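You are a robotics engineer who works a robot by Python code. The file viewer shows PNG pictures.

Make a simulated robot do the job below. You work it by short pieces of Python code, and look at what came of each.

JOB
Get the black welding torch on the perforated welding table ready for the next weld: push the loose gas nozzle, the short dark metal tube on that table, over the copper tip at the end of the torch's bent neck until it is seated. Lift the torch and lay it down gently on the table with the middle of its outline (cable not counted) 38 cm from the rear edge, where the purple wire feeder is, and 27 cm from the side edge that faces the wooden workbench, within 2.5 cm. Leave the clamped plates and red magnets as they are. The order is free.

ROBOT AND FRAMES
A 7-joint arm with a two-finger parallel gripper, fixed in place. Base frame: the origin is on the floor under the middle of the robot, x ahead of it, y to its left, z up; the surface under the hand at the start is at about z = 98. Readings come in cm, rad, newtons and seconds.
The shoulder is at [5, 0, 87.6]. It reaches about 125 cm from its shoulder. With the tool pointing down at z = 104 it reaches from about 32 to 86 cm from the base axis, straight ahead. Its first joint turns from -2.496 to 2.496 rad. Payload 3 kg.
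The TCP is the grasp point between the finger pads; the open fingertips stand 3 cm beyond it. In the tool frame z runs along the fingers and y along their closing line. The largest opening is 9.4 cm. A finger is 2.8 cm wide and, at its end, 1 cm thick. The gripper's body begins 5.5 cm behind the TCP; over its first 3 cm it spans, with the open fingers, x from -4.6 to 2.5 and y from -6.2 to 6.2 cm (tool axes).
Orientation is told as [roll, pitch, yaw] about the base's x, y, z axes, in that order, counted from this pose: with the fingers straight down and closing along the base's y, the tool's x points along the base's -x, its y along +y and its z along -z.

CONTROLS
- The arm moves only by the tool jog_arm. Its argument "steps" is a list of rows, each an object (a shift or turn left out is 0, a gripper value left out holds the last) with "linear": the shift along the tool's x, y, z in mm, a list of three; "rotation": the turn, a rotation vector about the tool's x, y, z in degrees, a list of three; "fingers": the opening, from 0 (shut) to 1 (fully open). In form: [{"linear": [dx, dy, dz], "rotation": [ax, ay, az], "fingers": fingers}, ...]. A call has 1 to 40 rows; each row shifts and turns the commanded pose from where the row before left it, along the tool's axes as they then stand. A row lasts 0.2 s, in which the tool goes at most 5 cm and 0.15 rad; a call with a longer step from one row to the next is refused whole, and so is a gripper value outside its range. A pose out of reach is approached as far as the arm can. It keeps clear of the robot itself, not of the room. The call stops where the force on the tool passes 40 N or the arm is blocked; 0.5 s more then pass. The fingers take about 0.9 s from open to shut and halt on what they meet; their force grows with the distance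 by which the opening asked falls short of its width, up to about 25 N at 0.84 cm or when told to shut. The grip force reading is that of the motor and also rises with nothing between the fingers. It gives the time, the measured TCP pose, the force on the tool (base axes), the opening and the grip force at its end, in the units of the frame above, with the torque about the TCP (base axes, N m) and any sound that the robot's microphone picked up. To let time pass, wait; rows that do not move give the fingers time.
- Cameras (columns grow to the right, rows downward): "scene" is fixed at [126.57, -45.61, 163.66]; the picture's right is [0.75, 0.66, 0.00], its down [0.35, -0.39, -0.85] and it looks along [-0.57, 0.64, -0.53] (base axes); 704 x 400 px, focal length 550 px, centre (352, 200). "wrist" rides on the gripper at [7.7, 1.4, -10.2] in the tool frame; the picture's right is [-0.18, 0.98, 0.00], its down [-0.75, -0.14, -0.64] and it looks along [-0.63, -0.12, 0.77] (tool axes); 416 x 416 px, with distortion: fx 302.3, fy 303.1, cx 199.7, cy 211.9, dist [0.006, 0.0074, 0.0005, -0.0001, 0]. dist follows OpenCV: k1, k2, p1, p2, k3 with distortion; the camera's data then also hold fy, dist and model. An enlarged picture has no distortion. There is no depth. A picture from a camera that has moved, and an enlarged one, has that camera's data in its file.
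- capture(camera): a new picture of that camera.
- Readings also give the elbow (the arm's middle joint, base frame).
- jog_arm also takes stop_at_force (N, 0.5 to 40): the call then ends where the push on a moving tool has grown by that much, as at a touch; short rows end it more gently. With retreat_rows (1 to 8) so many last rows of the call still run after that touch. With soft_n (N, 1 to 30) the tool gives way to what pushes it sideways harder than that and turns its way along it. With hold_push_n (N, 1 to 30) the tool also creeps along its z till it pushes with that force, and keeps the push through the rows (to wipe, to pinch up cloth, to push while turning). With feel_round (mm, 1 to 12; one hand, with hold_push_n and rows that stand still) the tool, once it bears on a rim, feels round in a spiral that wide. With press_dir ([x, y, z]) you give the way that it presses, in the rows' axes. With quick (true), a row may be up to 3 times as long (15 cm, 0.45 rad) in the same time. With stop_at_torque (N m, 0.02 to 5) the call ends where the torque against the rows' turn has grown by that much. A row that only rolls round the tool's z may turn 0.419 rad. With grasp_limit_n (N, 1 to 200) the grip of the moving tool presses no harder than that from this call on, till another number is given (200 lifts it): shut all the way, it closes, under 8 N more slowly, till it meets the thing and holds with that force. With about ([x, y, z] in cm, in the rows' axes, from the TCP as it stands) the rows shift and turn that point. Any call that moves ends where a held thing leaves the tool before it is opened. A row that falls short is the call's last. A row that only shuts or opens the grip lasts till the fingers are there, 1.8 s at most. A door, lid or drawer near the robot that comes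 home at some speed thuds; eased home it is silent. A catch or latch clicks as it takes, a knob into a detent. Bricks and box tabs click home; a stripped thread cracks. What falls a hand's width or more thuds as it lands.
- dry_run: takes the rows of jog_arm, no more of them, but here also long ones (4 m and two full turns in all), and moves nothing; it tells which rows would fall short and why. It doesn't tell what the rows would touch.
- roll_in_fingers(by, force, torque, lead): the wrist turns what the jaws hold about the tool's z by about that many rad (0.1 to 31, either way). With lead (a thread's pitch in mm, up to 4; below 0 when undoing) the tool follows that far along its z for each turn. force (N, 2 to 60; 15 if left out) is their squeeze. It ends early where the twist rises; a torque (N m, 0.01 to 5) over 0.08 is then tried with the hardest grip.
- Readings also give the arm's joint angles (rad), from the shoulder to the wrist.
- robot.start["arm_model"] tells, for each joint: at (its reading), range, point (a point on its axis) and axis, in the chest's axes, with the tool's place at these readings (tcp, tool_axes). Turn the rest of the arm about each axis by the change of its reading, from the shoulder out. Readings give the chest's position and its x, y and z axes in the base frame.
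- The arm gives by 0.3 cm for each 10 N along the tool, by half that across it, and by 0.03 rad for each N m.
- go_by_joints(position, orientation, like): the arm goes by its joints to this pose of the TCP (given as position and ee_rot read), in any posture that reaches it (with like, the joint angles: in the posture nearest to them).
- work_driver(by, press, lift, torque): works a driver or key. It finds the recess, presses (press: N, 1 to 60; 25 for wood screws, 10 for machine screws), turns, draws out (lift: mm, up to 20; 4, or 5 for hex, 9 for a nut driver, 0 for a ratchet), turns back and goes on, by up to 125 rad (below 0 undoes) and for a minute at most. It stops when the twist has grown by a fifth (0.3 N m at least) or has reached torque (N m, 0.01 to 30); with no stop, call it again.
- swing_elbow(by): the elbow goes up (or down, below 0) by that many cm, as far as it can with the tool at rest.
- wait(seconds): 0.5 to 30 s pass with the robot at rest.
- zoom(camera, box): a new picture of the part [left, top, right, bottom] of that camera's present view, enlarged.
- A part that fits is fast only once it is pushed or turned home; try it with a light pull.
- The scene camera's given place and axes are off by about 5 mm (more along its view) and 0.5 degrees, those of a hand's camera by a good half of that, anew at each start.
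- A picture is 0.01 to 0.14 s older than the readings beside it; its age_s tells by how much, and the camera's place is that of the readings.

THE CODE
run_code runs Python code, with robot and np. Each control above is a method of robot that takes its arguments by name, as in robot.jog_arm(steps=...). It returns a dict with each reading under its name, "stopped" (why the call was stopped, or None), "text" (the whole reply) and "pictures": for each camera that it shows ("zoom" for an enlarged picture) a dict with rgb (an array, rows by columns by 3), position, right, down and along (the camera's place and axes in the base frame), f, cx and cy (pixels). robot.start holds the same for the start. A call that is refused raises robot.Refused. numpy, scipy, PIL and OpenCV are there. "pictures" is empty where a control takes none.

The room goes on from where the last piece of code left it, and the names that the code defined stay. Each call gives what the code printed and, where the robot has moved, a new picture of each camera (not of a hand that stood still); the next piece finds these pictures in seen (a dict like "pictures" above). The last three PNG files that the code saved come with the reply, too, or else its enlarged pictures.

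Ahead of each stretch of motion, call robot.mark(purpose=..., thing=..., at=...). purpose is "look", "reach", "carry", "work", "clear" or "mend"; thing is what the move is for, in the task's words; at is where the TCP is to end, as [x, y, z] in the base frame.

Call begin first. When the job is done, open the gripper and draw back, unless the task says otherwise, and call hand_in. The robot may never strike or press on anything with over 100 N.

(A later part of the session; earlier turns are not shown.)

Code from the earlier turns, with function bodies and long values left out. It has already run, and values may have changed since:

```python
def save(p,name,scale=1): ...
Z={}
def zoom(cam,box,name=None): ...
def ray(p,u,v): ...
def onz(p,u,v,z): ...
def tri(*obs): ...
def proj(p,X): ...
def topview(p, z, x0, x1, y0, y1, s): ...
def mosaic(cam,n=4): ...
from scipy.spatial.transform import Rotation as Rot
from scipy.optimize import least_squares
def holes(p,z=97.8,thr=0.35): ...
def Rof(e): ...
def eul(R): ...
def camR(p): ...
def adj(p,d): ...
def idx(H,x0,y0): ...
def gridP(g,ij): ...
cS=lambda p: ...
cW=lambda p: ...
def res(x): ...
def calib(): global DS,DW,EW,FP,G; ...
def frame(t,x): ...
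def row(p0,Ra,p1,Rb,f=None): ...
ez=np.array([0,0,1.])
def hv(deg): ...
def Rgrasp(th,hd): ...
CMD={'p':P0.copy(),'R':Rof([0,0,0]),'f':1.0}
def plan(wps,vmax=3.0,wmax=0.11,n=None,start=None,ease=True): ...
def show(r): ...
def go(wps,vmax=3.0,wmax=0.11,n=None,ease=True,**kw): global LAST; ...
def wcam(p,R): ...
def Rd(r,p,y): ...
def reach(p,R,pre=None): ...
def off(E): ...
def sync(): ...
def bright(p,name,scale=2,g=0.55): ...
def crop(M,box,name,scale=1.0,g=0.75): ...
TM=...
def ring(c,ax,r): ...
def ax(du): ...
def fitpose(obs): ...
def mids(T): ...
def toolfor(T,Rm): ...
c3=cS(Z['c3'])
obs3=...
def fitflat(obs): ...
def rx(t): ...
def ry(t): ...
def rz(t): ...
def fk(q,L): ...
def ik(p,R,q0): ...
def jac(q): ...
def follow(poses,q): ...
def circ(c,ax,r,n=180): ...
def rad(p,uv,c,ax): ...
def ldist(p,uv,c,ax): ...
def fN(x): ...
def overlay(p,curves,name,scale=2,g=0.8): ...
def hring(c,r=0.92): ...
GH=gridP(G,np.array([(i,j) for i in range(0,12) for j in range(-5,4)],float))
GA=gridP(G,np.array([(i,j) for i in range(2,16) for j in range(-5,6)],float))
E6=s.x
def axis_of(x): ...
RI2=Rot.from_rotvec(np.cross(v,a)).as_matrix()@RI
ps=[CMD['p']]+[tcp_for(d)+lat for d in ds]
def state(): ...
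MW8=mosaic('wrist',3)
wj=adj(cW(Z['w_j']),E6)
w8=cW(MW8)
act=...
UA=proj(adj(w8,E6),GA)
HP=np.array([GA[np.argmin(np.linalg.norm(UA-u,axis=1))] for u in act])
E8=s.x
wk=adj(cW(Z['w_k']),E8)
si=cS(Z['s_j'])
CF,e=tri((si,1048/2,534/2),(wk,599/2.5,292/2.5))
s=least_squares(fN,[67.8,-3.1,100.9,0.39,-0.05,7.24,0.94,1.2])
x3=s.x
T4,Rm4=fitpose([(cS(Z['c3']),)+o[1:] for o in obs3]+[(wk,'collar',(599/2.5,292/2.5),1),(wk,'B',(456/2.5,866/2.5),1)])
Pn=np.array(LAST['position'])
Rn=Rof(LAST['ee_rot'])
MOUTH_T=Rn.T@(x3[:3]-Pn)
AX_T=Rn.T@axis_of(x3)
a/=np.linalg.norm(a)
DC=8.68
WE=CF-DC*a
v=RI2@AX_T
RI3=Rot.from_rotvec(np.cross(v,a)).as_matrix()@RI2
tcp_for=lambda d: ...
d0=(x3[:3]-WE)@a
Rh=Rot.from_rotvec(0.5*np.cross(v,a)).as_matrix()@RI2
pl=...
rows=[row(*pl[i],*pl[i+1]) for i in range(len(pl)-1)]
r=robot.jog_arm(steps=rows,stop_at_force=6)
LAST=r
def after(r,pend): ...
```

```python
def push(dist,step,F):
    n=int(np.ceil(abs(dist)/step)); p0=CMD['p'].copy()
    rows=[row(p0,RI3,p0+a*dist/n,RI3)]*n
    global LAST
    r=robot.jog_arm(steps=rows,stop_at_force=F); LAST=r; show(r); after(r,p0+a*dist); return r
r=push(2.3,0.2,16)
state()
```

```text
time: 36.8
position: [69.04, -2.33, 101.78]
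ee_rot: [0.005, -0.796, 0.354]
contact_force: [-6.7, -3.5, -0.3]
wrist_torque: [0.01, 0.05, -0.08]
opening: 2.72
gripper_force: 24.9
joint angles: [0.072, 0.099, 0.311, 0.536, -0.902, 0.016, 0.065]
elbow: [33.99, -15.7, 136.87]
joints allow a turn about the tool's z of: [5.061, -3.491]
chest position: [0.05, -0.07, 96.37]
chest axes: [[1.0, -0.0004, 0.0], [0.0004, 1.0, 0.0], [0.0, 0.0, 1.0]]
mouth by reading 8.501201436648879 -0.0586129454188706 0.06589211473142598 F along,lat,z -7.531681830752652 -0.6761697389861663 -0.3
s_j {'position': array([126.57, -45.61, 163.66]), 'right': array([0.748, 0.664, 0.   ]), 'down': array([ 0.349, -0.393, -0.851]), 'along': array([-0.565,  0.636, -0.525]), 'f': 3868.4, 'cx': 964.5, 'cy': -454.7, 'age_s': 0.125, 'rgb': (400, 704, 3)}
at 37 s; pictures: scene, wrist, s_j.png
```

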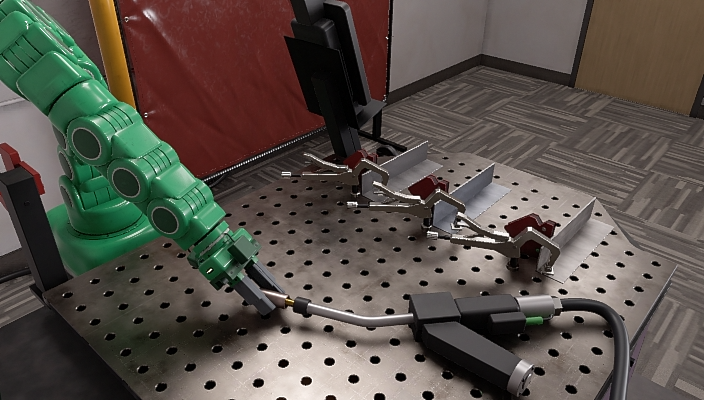

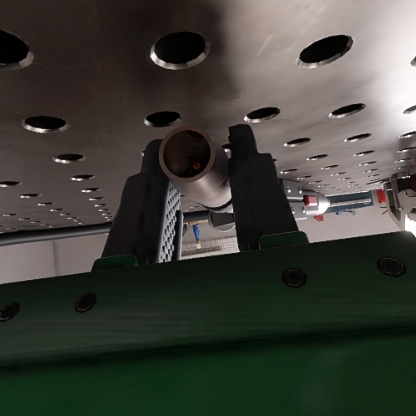

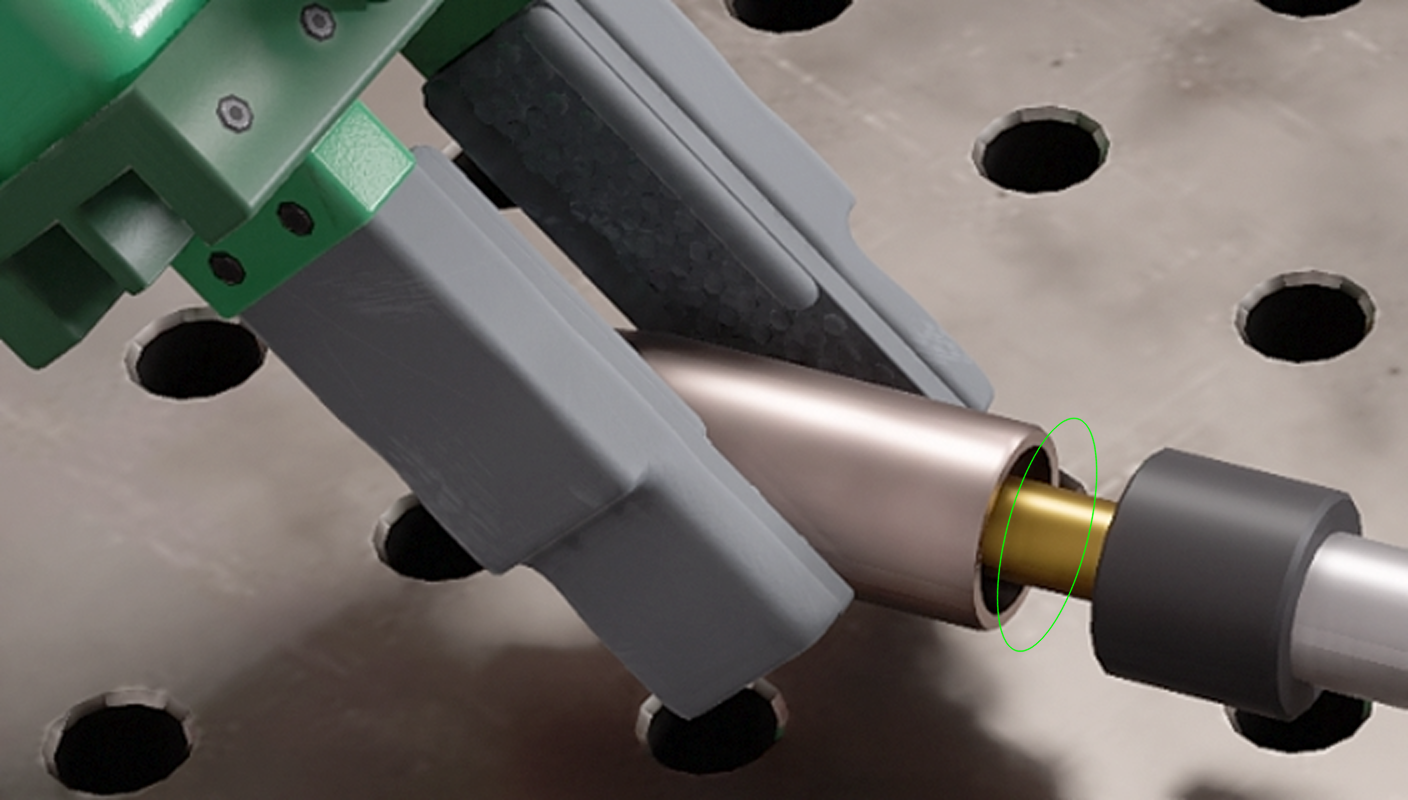

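```python
r=robot.wait(seconds=1.5); LAST=r; show(r)
state()
bright(zoom('wrist',[145,110,275,240],'w_j'),'w_j.png',2,0.55)
```

```text
time: 38.3
position: [69.05, -2.32, 101.78]
ee_rot: [0.003, -0.796, 0.355]
contact_force: [-6.5, -2.6, 0.2]
mean force: [-6.36, -2.64, 0.01]
wrist_torque: [0.02, 0.05, 0.06]
opening: 2.72
gripper_force: 24.8
joint angles: [0.072, 0.099, 0.311, 0.536, -0.902, 0.016, 0.065]
elbow: [34.14, -15.83, 136.57]
chest position: [0.05, -0.07, 96.37]
chest axes: [[1.0, -0.0004, 0.0], [0.0004, 1.0, 0.0], [0.0, 0.0, 1.0]]
mouth by reading 8.514247469419374 -0.056511574619440876 0.06554933864023837 F along,lat,z -6.886061544388438 -0.0111846398270899 0.01
s_j {'position': array([126.57, -45.61, 163.66]), 'right': array([0.748, 0.664, 0.   ]), 'down': array([ 0.349, -0.393, -0.851]), 'along': array([-0.565,  0.636, -0.525]), 'f': 3868.4, 'cx': 964.5, 'cy': -454.7, 'age_s': 0.129, 'rgb': (400, 704, 3)}
w_j {'position': array([ 56.52,  -5.38, 103.52]), 'right': array([-0.224,  0.965,  0.135]), 'down': array([ 0.115, -0.111,  0.987]), 'along': array([ 0.968,  0.236, -0.086]), 'f': 967.7, 'cx': 174.9, 'cy': 325.7, 'age_s': 0.115, 'rgb': (416, 416, 3)}
at 38 s; pictures: scene, wrist, s_j.png, w_j.png
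```

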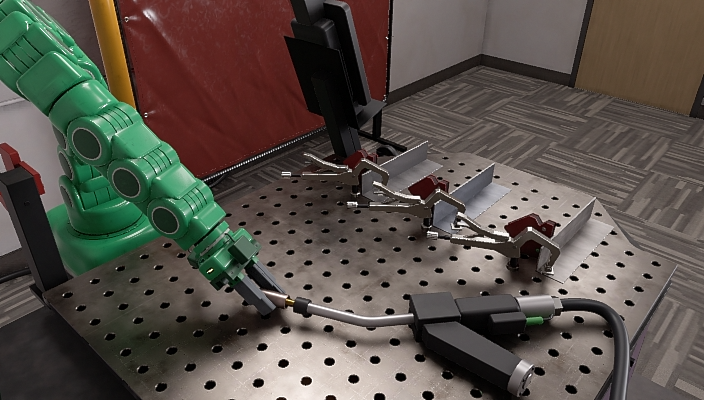

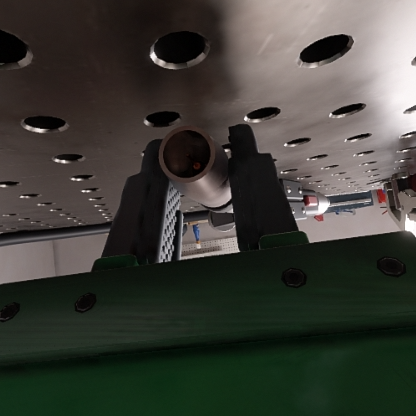

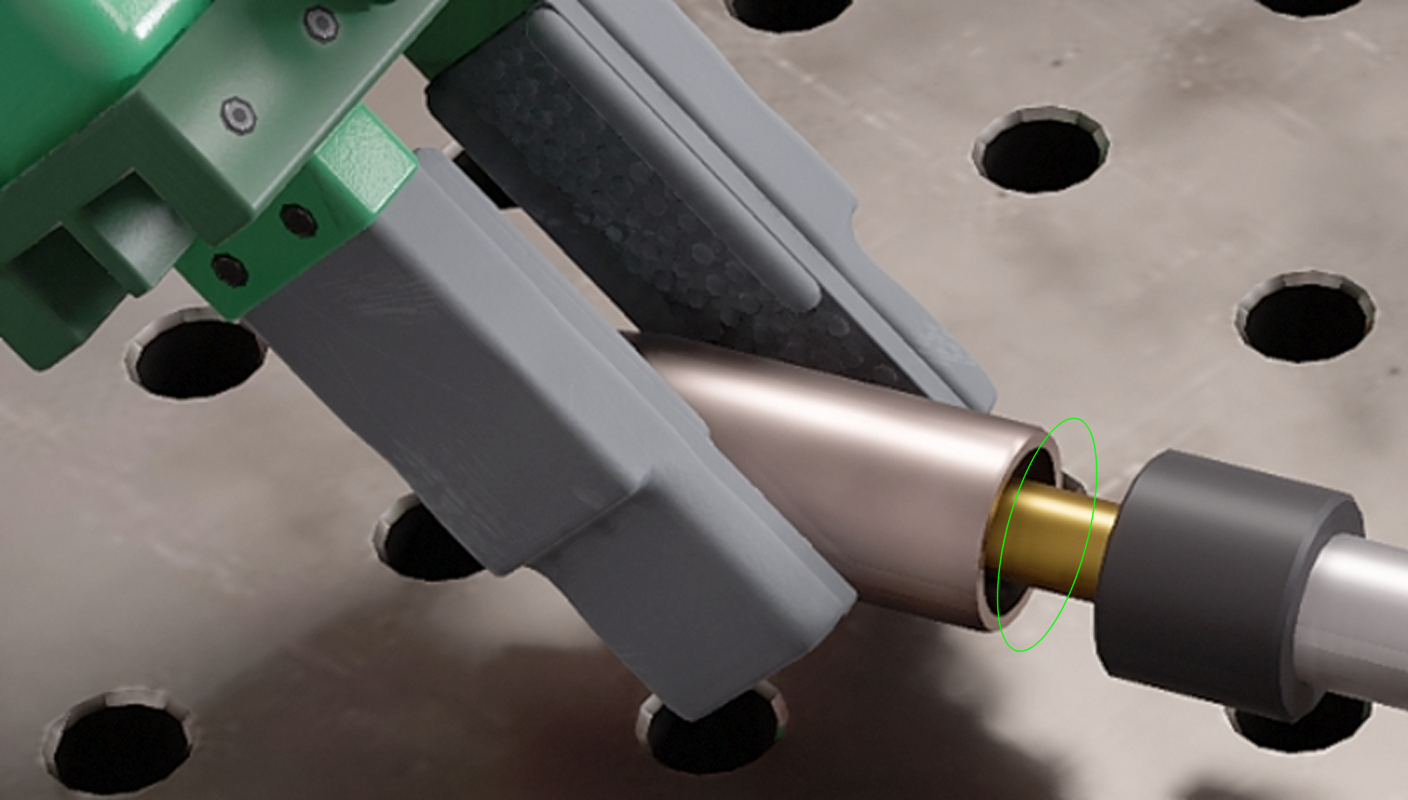

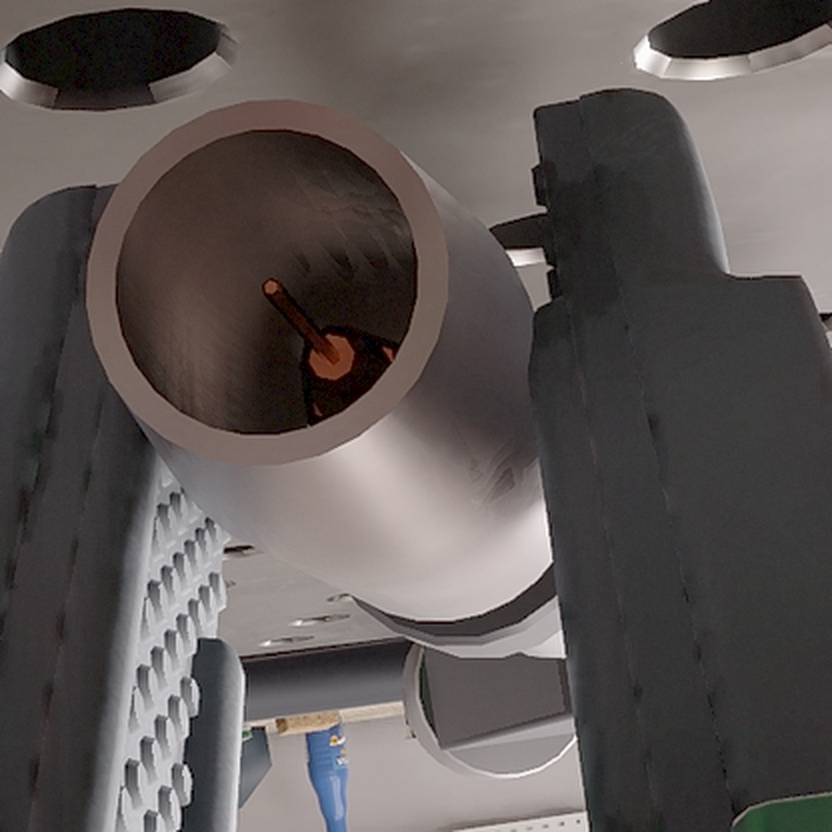

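```python
def twist(angs,adv,F=16):
    global LAST
    m0=CMD['p']+RI3@MOUTH_T; pl=[(CMD['p'],RI3)]
    for i,t in enumerate(angs):
        R=Rot.from_rotvec(a*np.radians(t)).as_matrix()@RI3
        pl.append((m0+a*adv*(i+1)/len(angs)-R@MOUTH_T,R))
    rows=[row(*pl[i],*pl[i+1]) for i in range(len(pl)-1)]
    r=robot.jog_arm(steps=rows,stop_at_force=F); LAST=r; show(r)
    if r['stopped']: sync()
    else: CMD.update(p=pl[-1][0],R=pl[-1][1])
twist([4,8,9,4,-2,-8,-9,-4,0],0.6)
state()
```

```text
time: 40.6
position: [69.63, -2.06, 101.79]
ee_rot: [-0.01, -0.795, 0.362]
contact_force: [-4.8, 0.5, 1.3]
wrist_torque: [-0.12, 0.06, -0.01]
opening: 2.73
gripper_force: 25.3
joint angles: [0.056, 0.103, 0.3, 0.531, -0.901, 0.014, 0.082]
elbow: [35.03, -15.01, 136.38]
joints allow a turn about the tool's z of: [5.061, -3.491]
chest position: [0.05, -0.07, 96.37]
chest axes: [[1.0, -0.0004, 0.0], [0.0004, 1.0, 0.0], [0.0, 0.0, 1.0]]
mouth by reading 9.148384751054696 -0.05710859281677213 0.06924710063819361 F along,lat,z -4.234027508727824 2.295116406363265 1.3
s_j {'position': array([126.57, -45.61, 163.66]), 'right': array([0.748, 0.664, 0.   ]), 'down': array([ 0.349, -0.393, -0.851]), 'along': array([-0.565,  0.636, -0.525]), 'f': 3868.4, 'cx': 964.5, 'cy': -454.7, 'age_s': 0.109, 'rgb': (400, 704, 3)}
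at 41 s; pictures: scene, wrist, s_j.png
```

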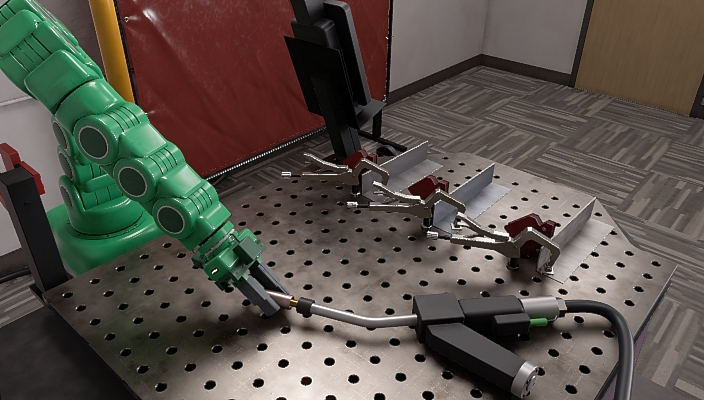

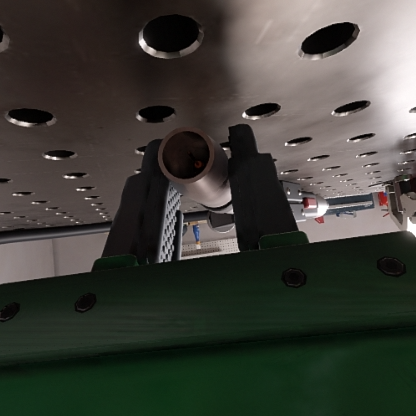

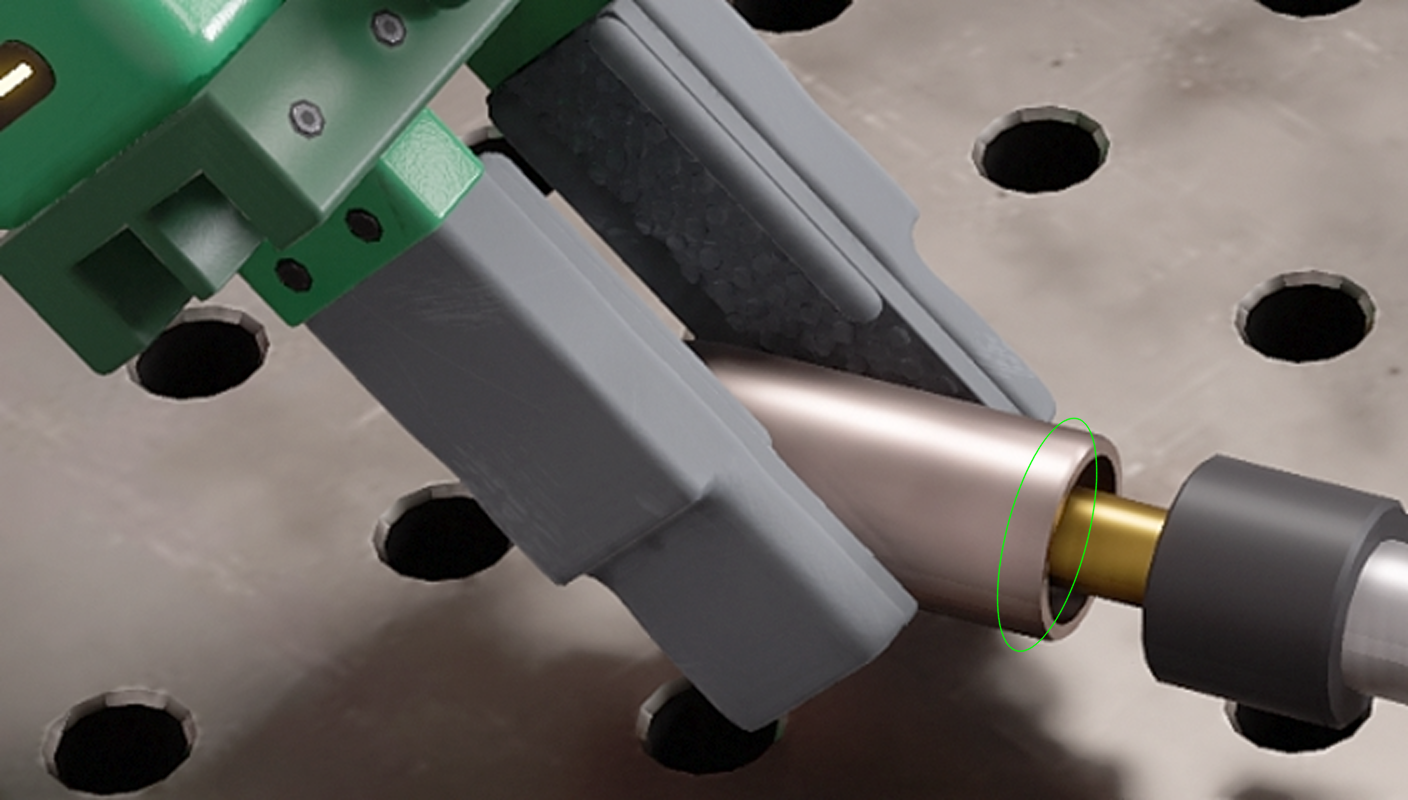

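```python
def state(box=[245,272,345,328]):
    Pn=np.array(LAST['position']);Rn=Rof(LAST['ee_rot']); m=Pn+Rn@MOUTH_T; F=np.array(LAST.get('mean force',LAST['contact_force']))
    print('mouth by reading',(m-WE)@a,(m-WE)@hv(112.45),(m-WE)[2],'F along,lat,z',F@a,F@hv(112.45),F[2])
    p=robot.zoom(camera='scene',box=box)['pictures']['zoom']; Z['s_j']=p; overlay(cS(p),[],'s_j.png',2)
    p=robot.zoom(camera='wrist',box=[145,110,275,240])['pictures']['zoom']; Z['w_j']=p; bright(p,'w_j.png',2,0.55)
p0=CMD['p'].copy()
pl=[p0,p0-0.12*ez,p0-0.24*ez+0.05*a,p0-0.26*ez+0.35*a,p0-0.26*ez+0.7*a]
r=robot.jog_arm(steps=[row(pl[i],RI3,pl[i+1],RI3) for i in range(len(pl)-1)],stop_at_force=20); LAST=r; show(r); after(r,pl[-1])
state()
```

```text
time: 41.9
position: [70.1, -1.77, 101.61]
ee_rot: [0.001, -0.797, 0.356]
contact_force: [-6.8, -1.5, 1.0]
wrist_torque: [-0.08, 0.1, -0.03]
opening: 2.73
gripper_force: 25.2
joint angles: [0.044, 0.106, 0.305, 0.527, -0.899, 0.016, 0.08]
elbow: [35.62, -15.12, 136.26]
joints allow a turn about the tool's z of: [5.061, -3.491]
chest position: [0.05, -0.07, 96.37]
chest axes: [[1.0, -0.0004, 0.0], [0.0004, 1.0, 0.0], [0.0, 0.0, 1.0]]
mouth by reading 9.695321215625642 0.04747490484205535 -0.10044805196089612 F along,lat,z -6.85021765883591 1.2104442359425078 1.0
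at 42 s; pictures: scene, wrist, s_j.png, w_j.png
```

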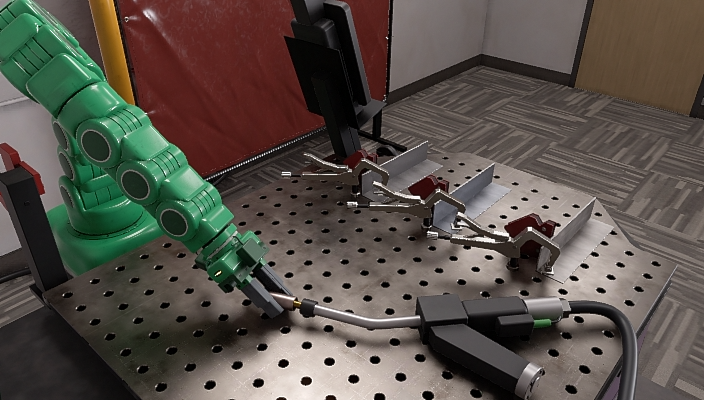

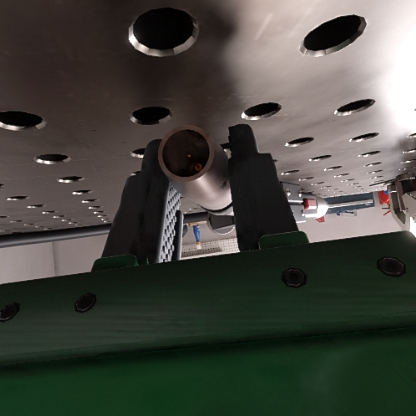

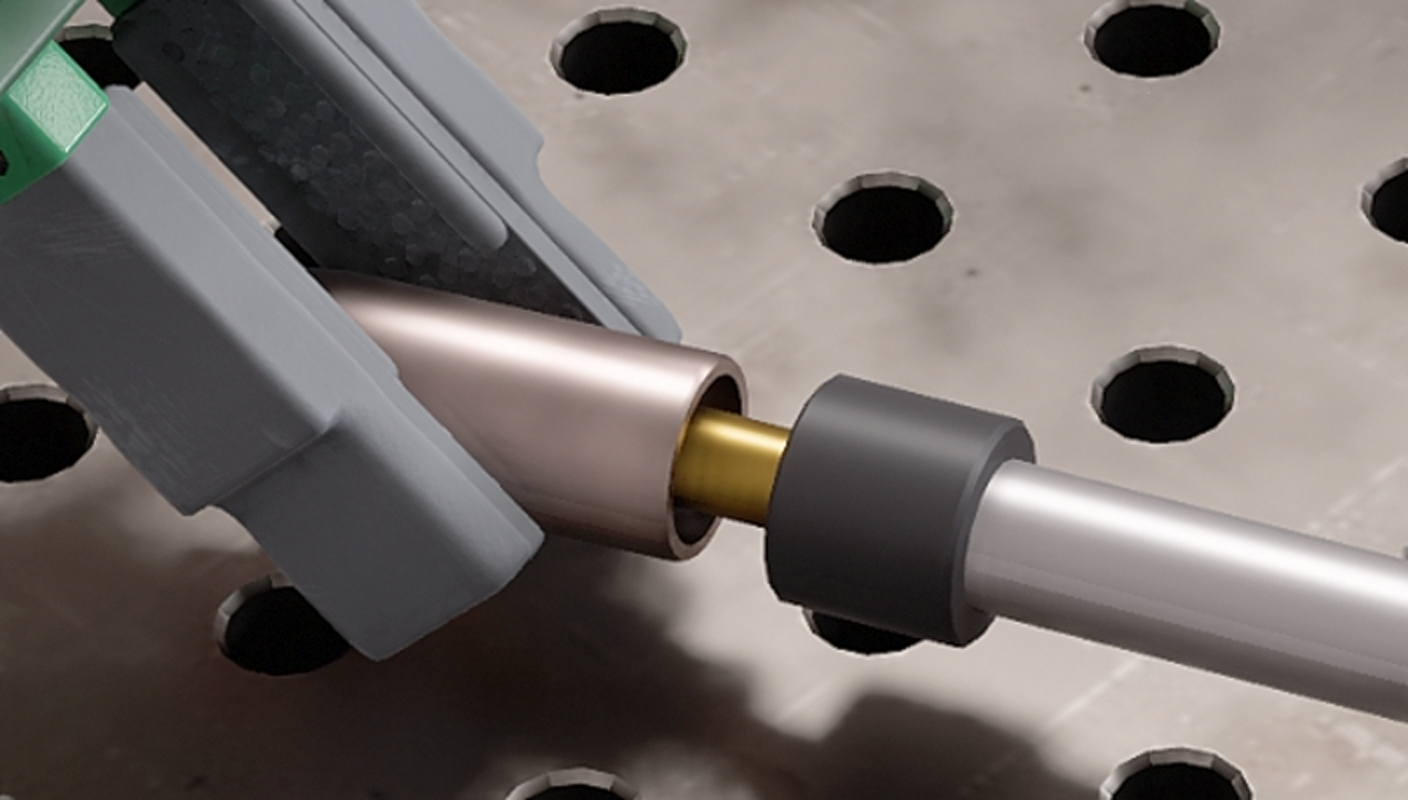

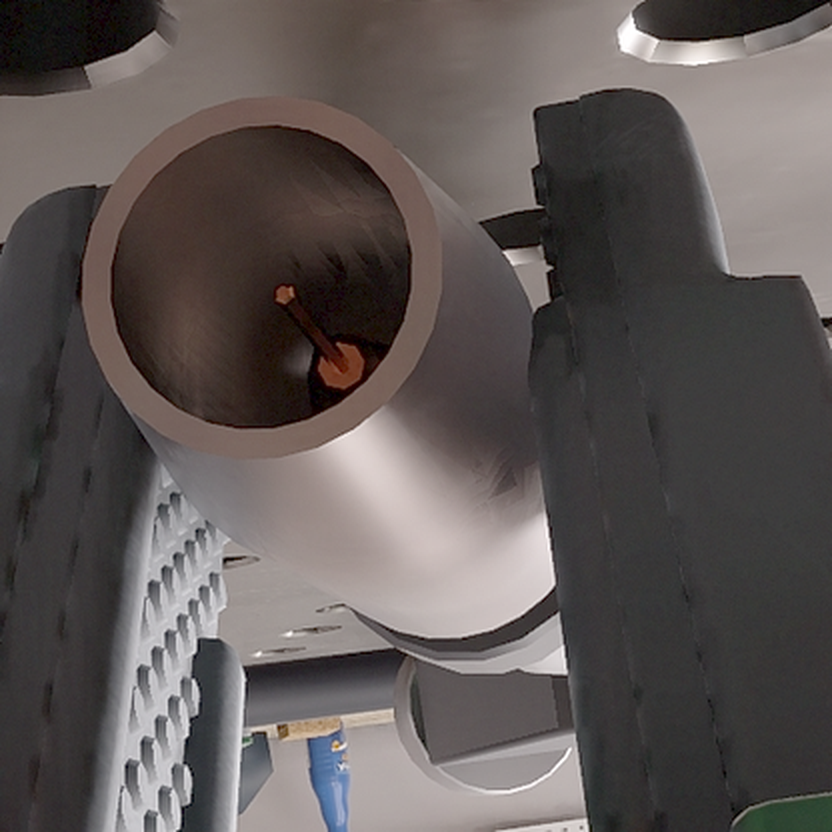

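```python
def twist(angs,adv,F=None,off=np.zeros(3),**kw):
    global LAST
    m0=CMD['p']+CMD['R']@MOUTH_T; pl=[(CMD['p'],CMD['R'])]
    for i,t in enumerate(angs):
        R=Rot.from_rotvec(a*np.radians(t)).as_matrix()@RI3
        pl.append((m0+off+a*adv*(i+1)/len(angs)-R@MOUTH_T,R))
    rows=[row(*pl[i],*pl[i+1]) for i in range(len(pl)-1)]
    if F: kw['stop_at_force']=F
    r=robot.jog_arm(steps=rows,**kw); LAST=r; show(r)
    if r['stopped']: sync()
    else: CMD.update(p=pl[-1][0],R=pl[-1][1])
cyc=[7,12.5,12.5,7,0,-7,-12.5,-12.5,-7,0]
twist([2]+cyc*3,0.8,F=16,off=0.23*ez)
state()
```

```text
time: 48.9
position: [71.01, -1.53, 101.7]
ee_rot: [-0.007, -0.799, 0.364]
contact_force: [-2.6, 1.3, -0.5]
wrist_torque: [-0.1, -0.03, 0.07]
opening: 2.61
gripper_force: 25.0
joint angles: [0.031, 0.112, 0.298, 0.52, -0.609, 0.014, -0.199]
elbow: [36.13, -14.27, 136.1]
joints allow a turn about the tool's z of: [5.061, -3.316]
chest position: [0.05, -0.07, 96.37]
chest axes: [[1.0, -0.0003, 0.0], [0.0003, 1.0, 0.0], [0.0, 0.0, 1.0]]
mouth by reading 10.629771878160616 -0.07420825916968102 -0.0029929790451319604 F along,lat,z -1.9027474231175083 2.1943574048596233 -0.5
at 49 s; pictures: scene, wrist, s_j.png, w_j.png
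```

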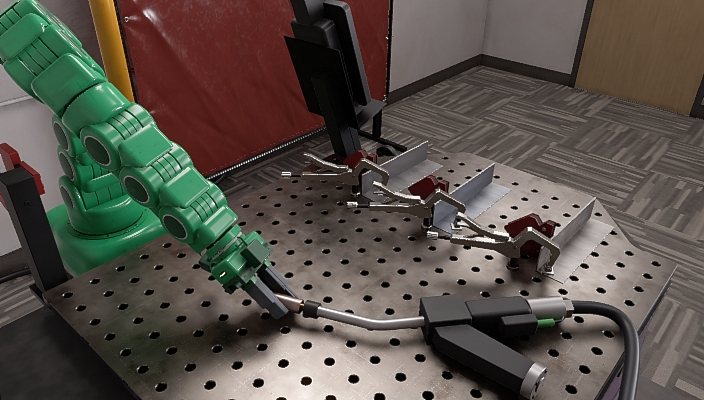

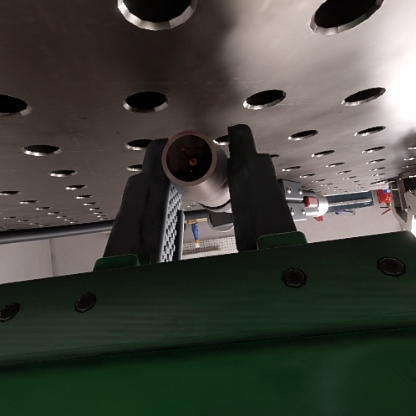

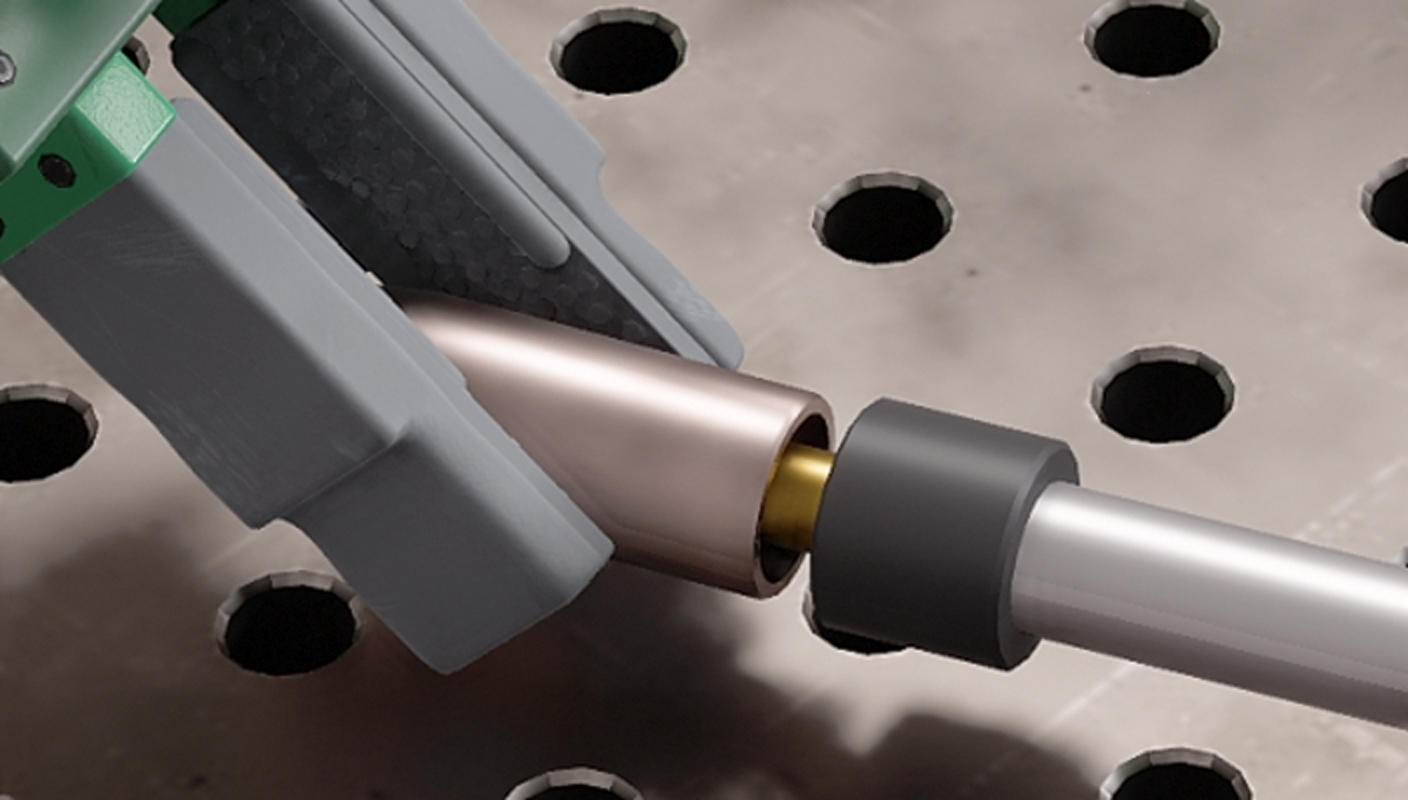

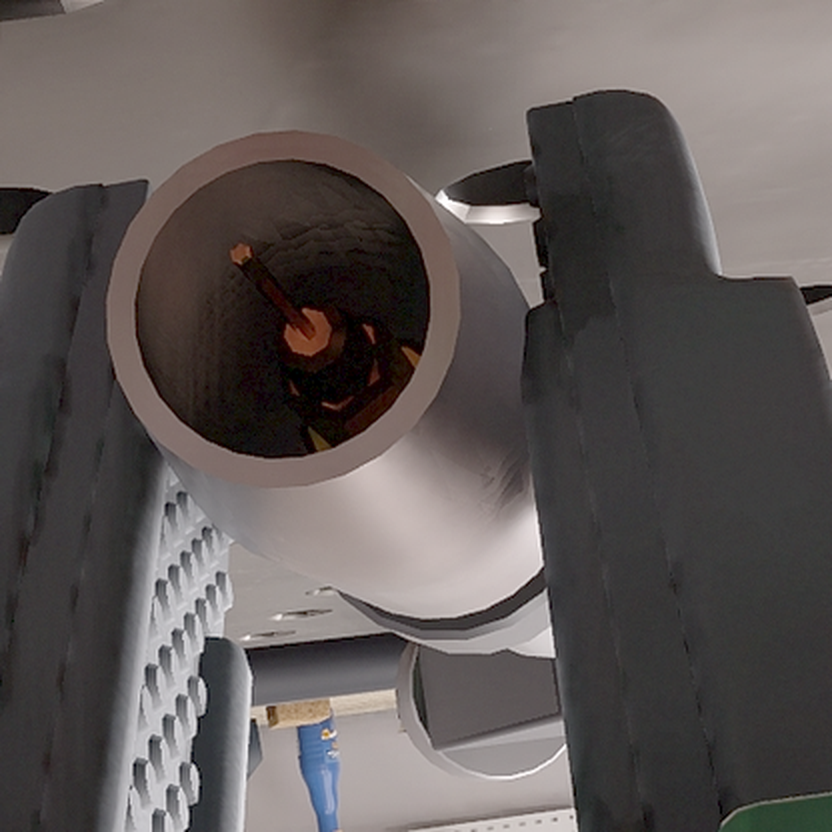

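```python
twist(cyc*4,1.0,F=16,off=0.08*a)
state()
```

```text
time: 57.4
position: [72.06, -1.19, 101.91]
ee_rot: [-0.012, -0.796, 0.369]
contact_force: [-3.4, -1.9, -1.9]
wrist_torque: [-0.07, -0.01, 0.04]
opening: 2.54
gripper_force: 25.6
joint angles: [0.003, 0.117, 0.298, 0.51, -0.597, 0.021, -0.201]
elbow: [36.75, -13.69, 136.31]
joints allow a turn about the tool's z of: [4.887, -3.316]
chest position: [0.05, -0.07, 96.37]
chest axes: [[1.0, -0.0002, 0.0], [0.0002, 1.0, 0.0], [0.0, 0.0, 1.0]]
heard: snap
mouth by reading 11.727258177330036 -0.15832483377900078 0.19331997835614345 F along,lat,z -3.876644838203108 -0.4576229872512073 -1.9
at 57 s; pictures: scene, wrist, s_j.png, w_j.png
```

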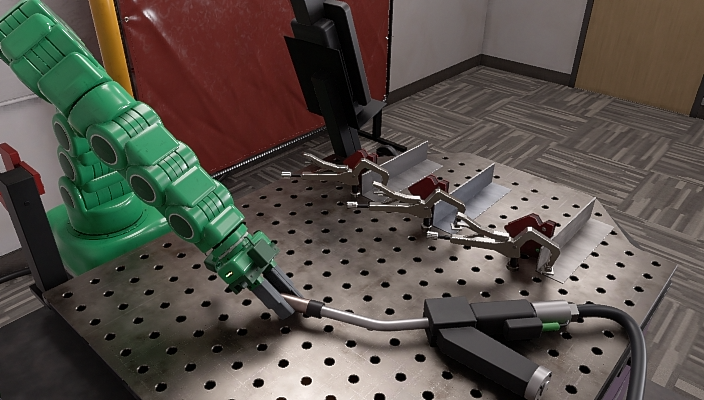

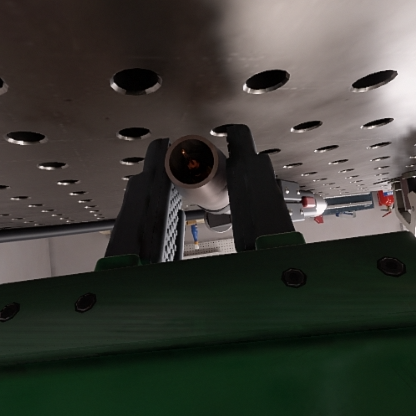

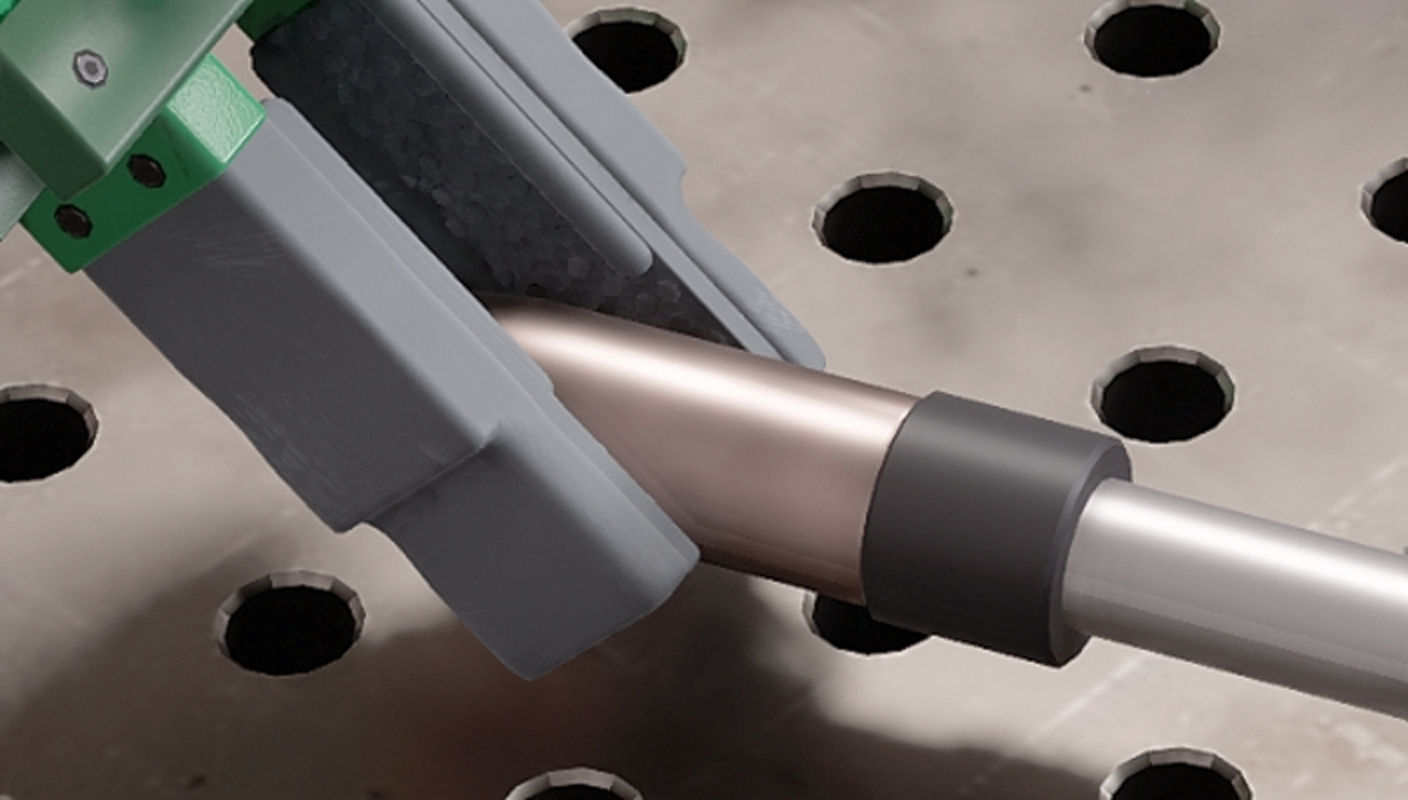

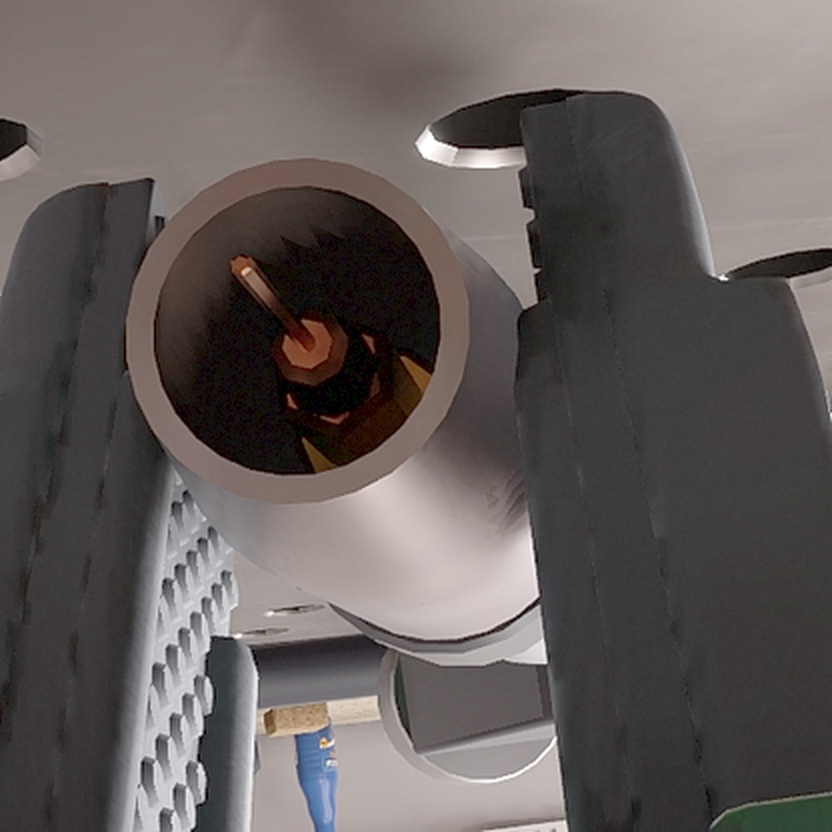

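```python
robot.mark(purpose='work',thing='gas nozzle',at=[float(v) for v in CMD['p']-2.5*a])
r=push(-2.5,0.36,20)
state()
MS4=mosaic('scene',4); crop(MS4,(950,1000,2750,1600),'c4')
```

```text
time: 59.2
position: [69.77, -2.07, 101.68]
ee_rot: [-0.003, -0.8, 0.364]
contact_force: [3.1, 3.1, -1.1]
wrist_torque: [0.02, -0.04, 0.1]
opening: 2.53
gripper_force: 24.8
joint angles: [0.058, 0.105, 0.298, 0.531, -0.606, 0.01, -0.211]
elbow: [35.09, -14.94, 136.69]
joints allow a turn about the tool's z of: [5.061, -3.491]
chest position: [0.06, -0.07, 96.37]
chest axes: [[1.0, -0.0002, -0.0001], [0.0002, 1.0, 0.0], [0.0001, 0.0, 1.0]]
mouth by reading 9.278314690148337 -0.08445737126304818 -0.018067212080779882 F along,lat,z 4.048834782746932 1.6812418641521738 -1.1
at 59 s; pictures: scene, wrist, s_j.png, w_j.png, c4.png
```

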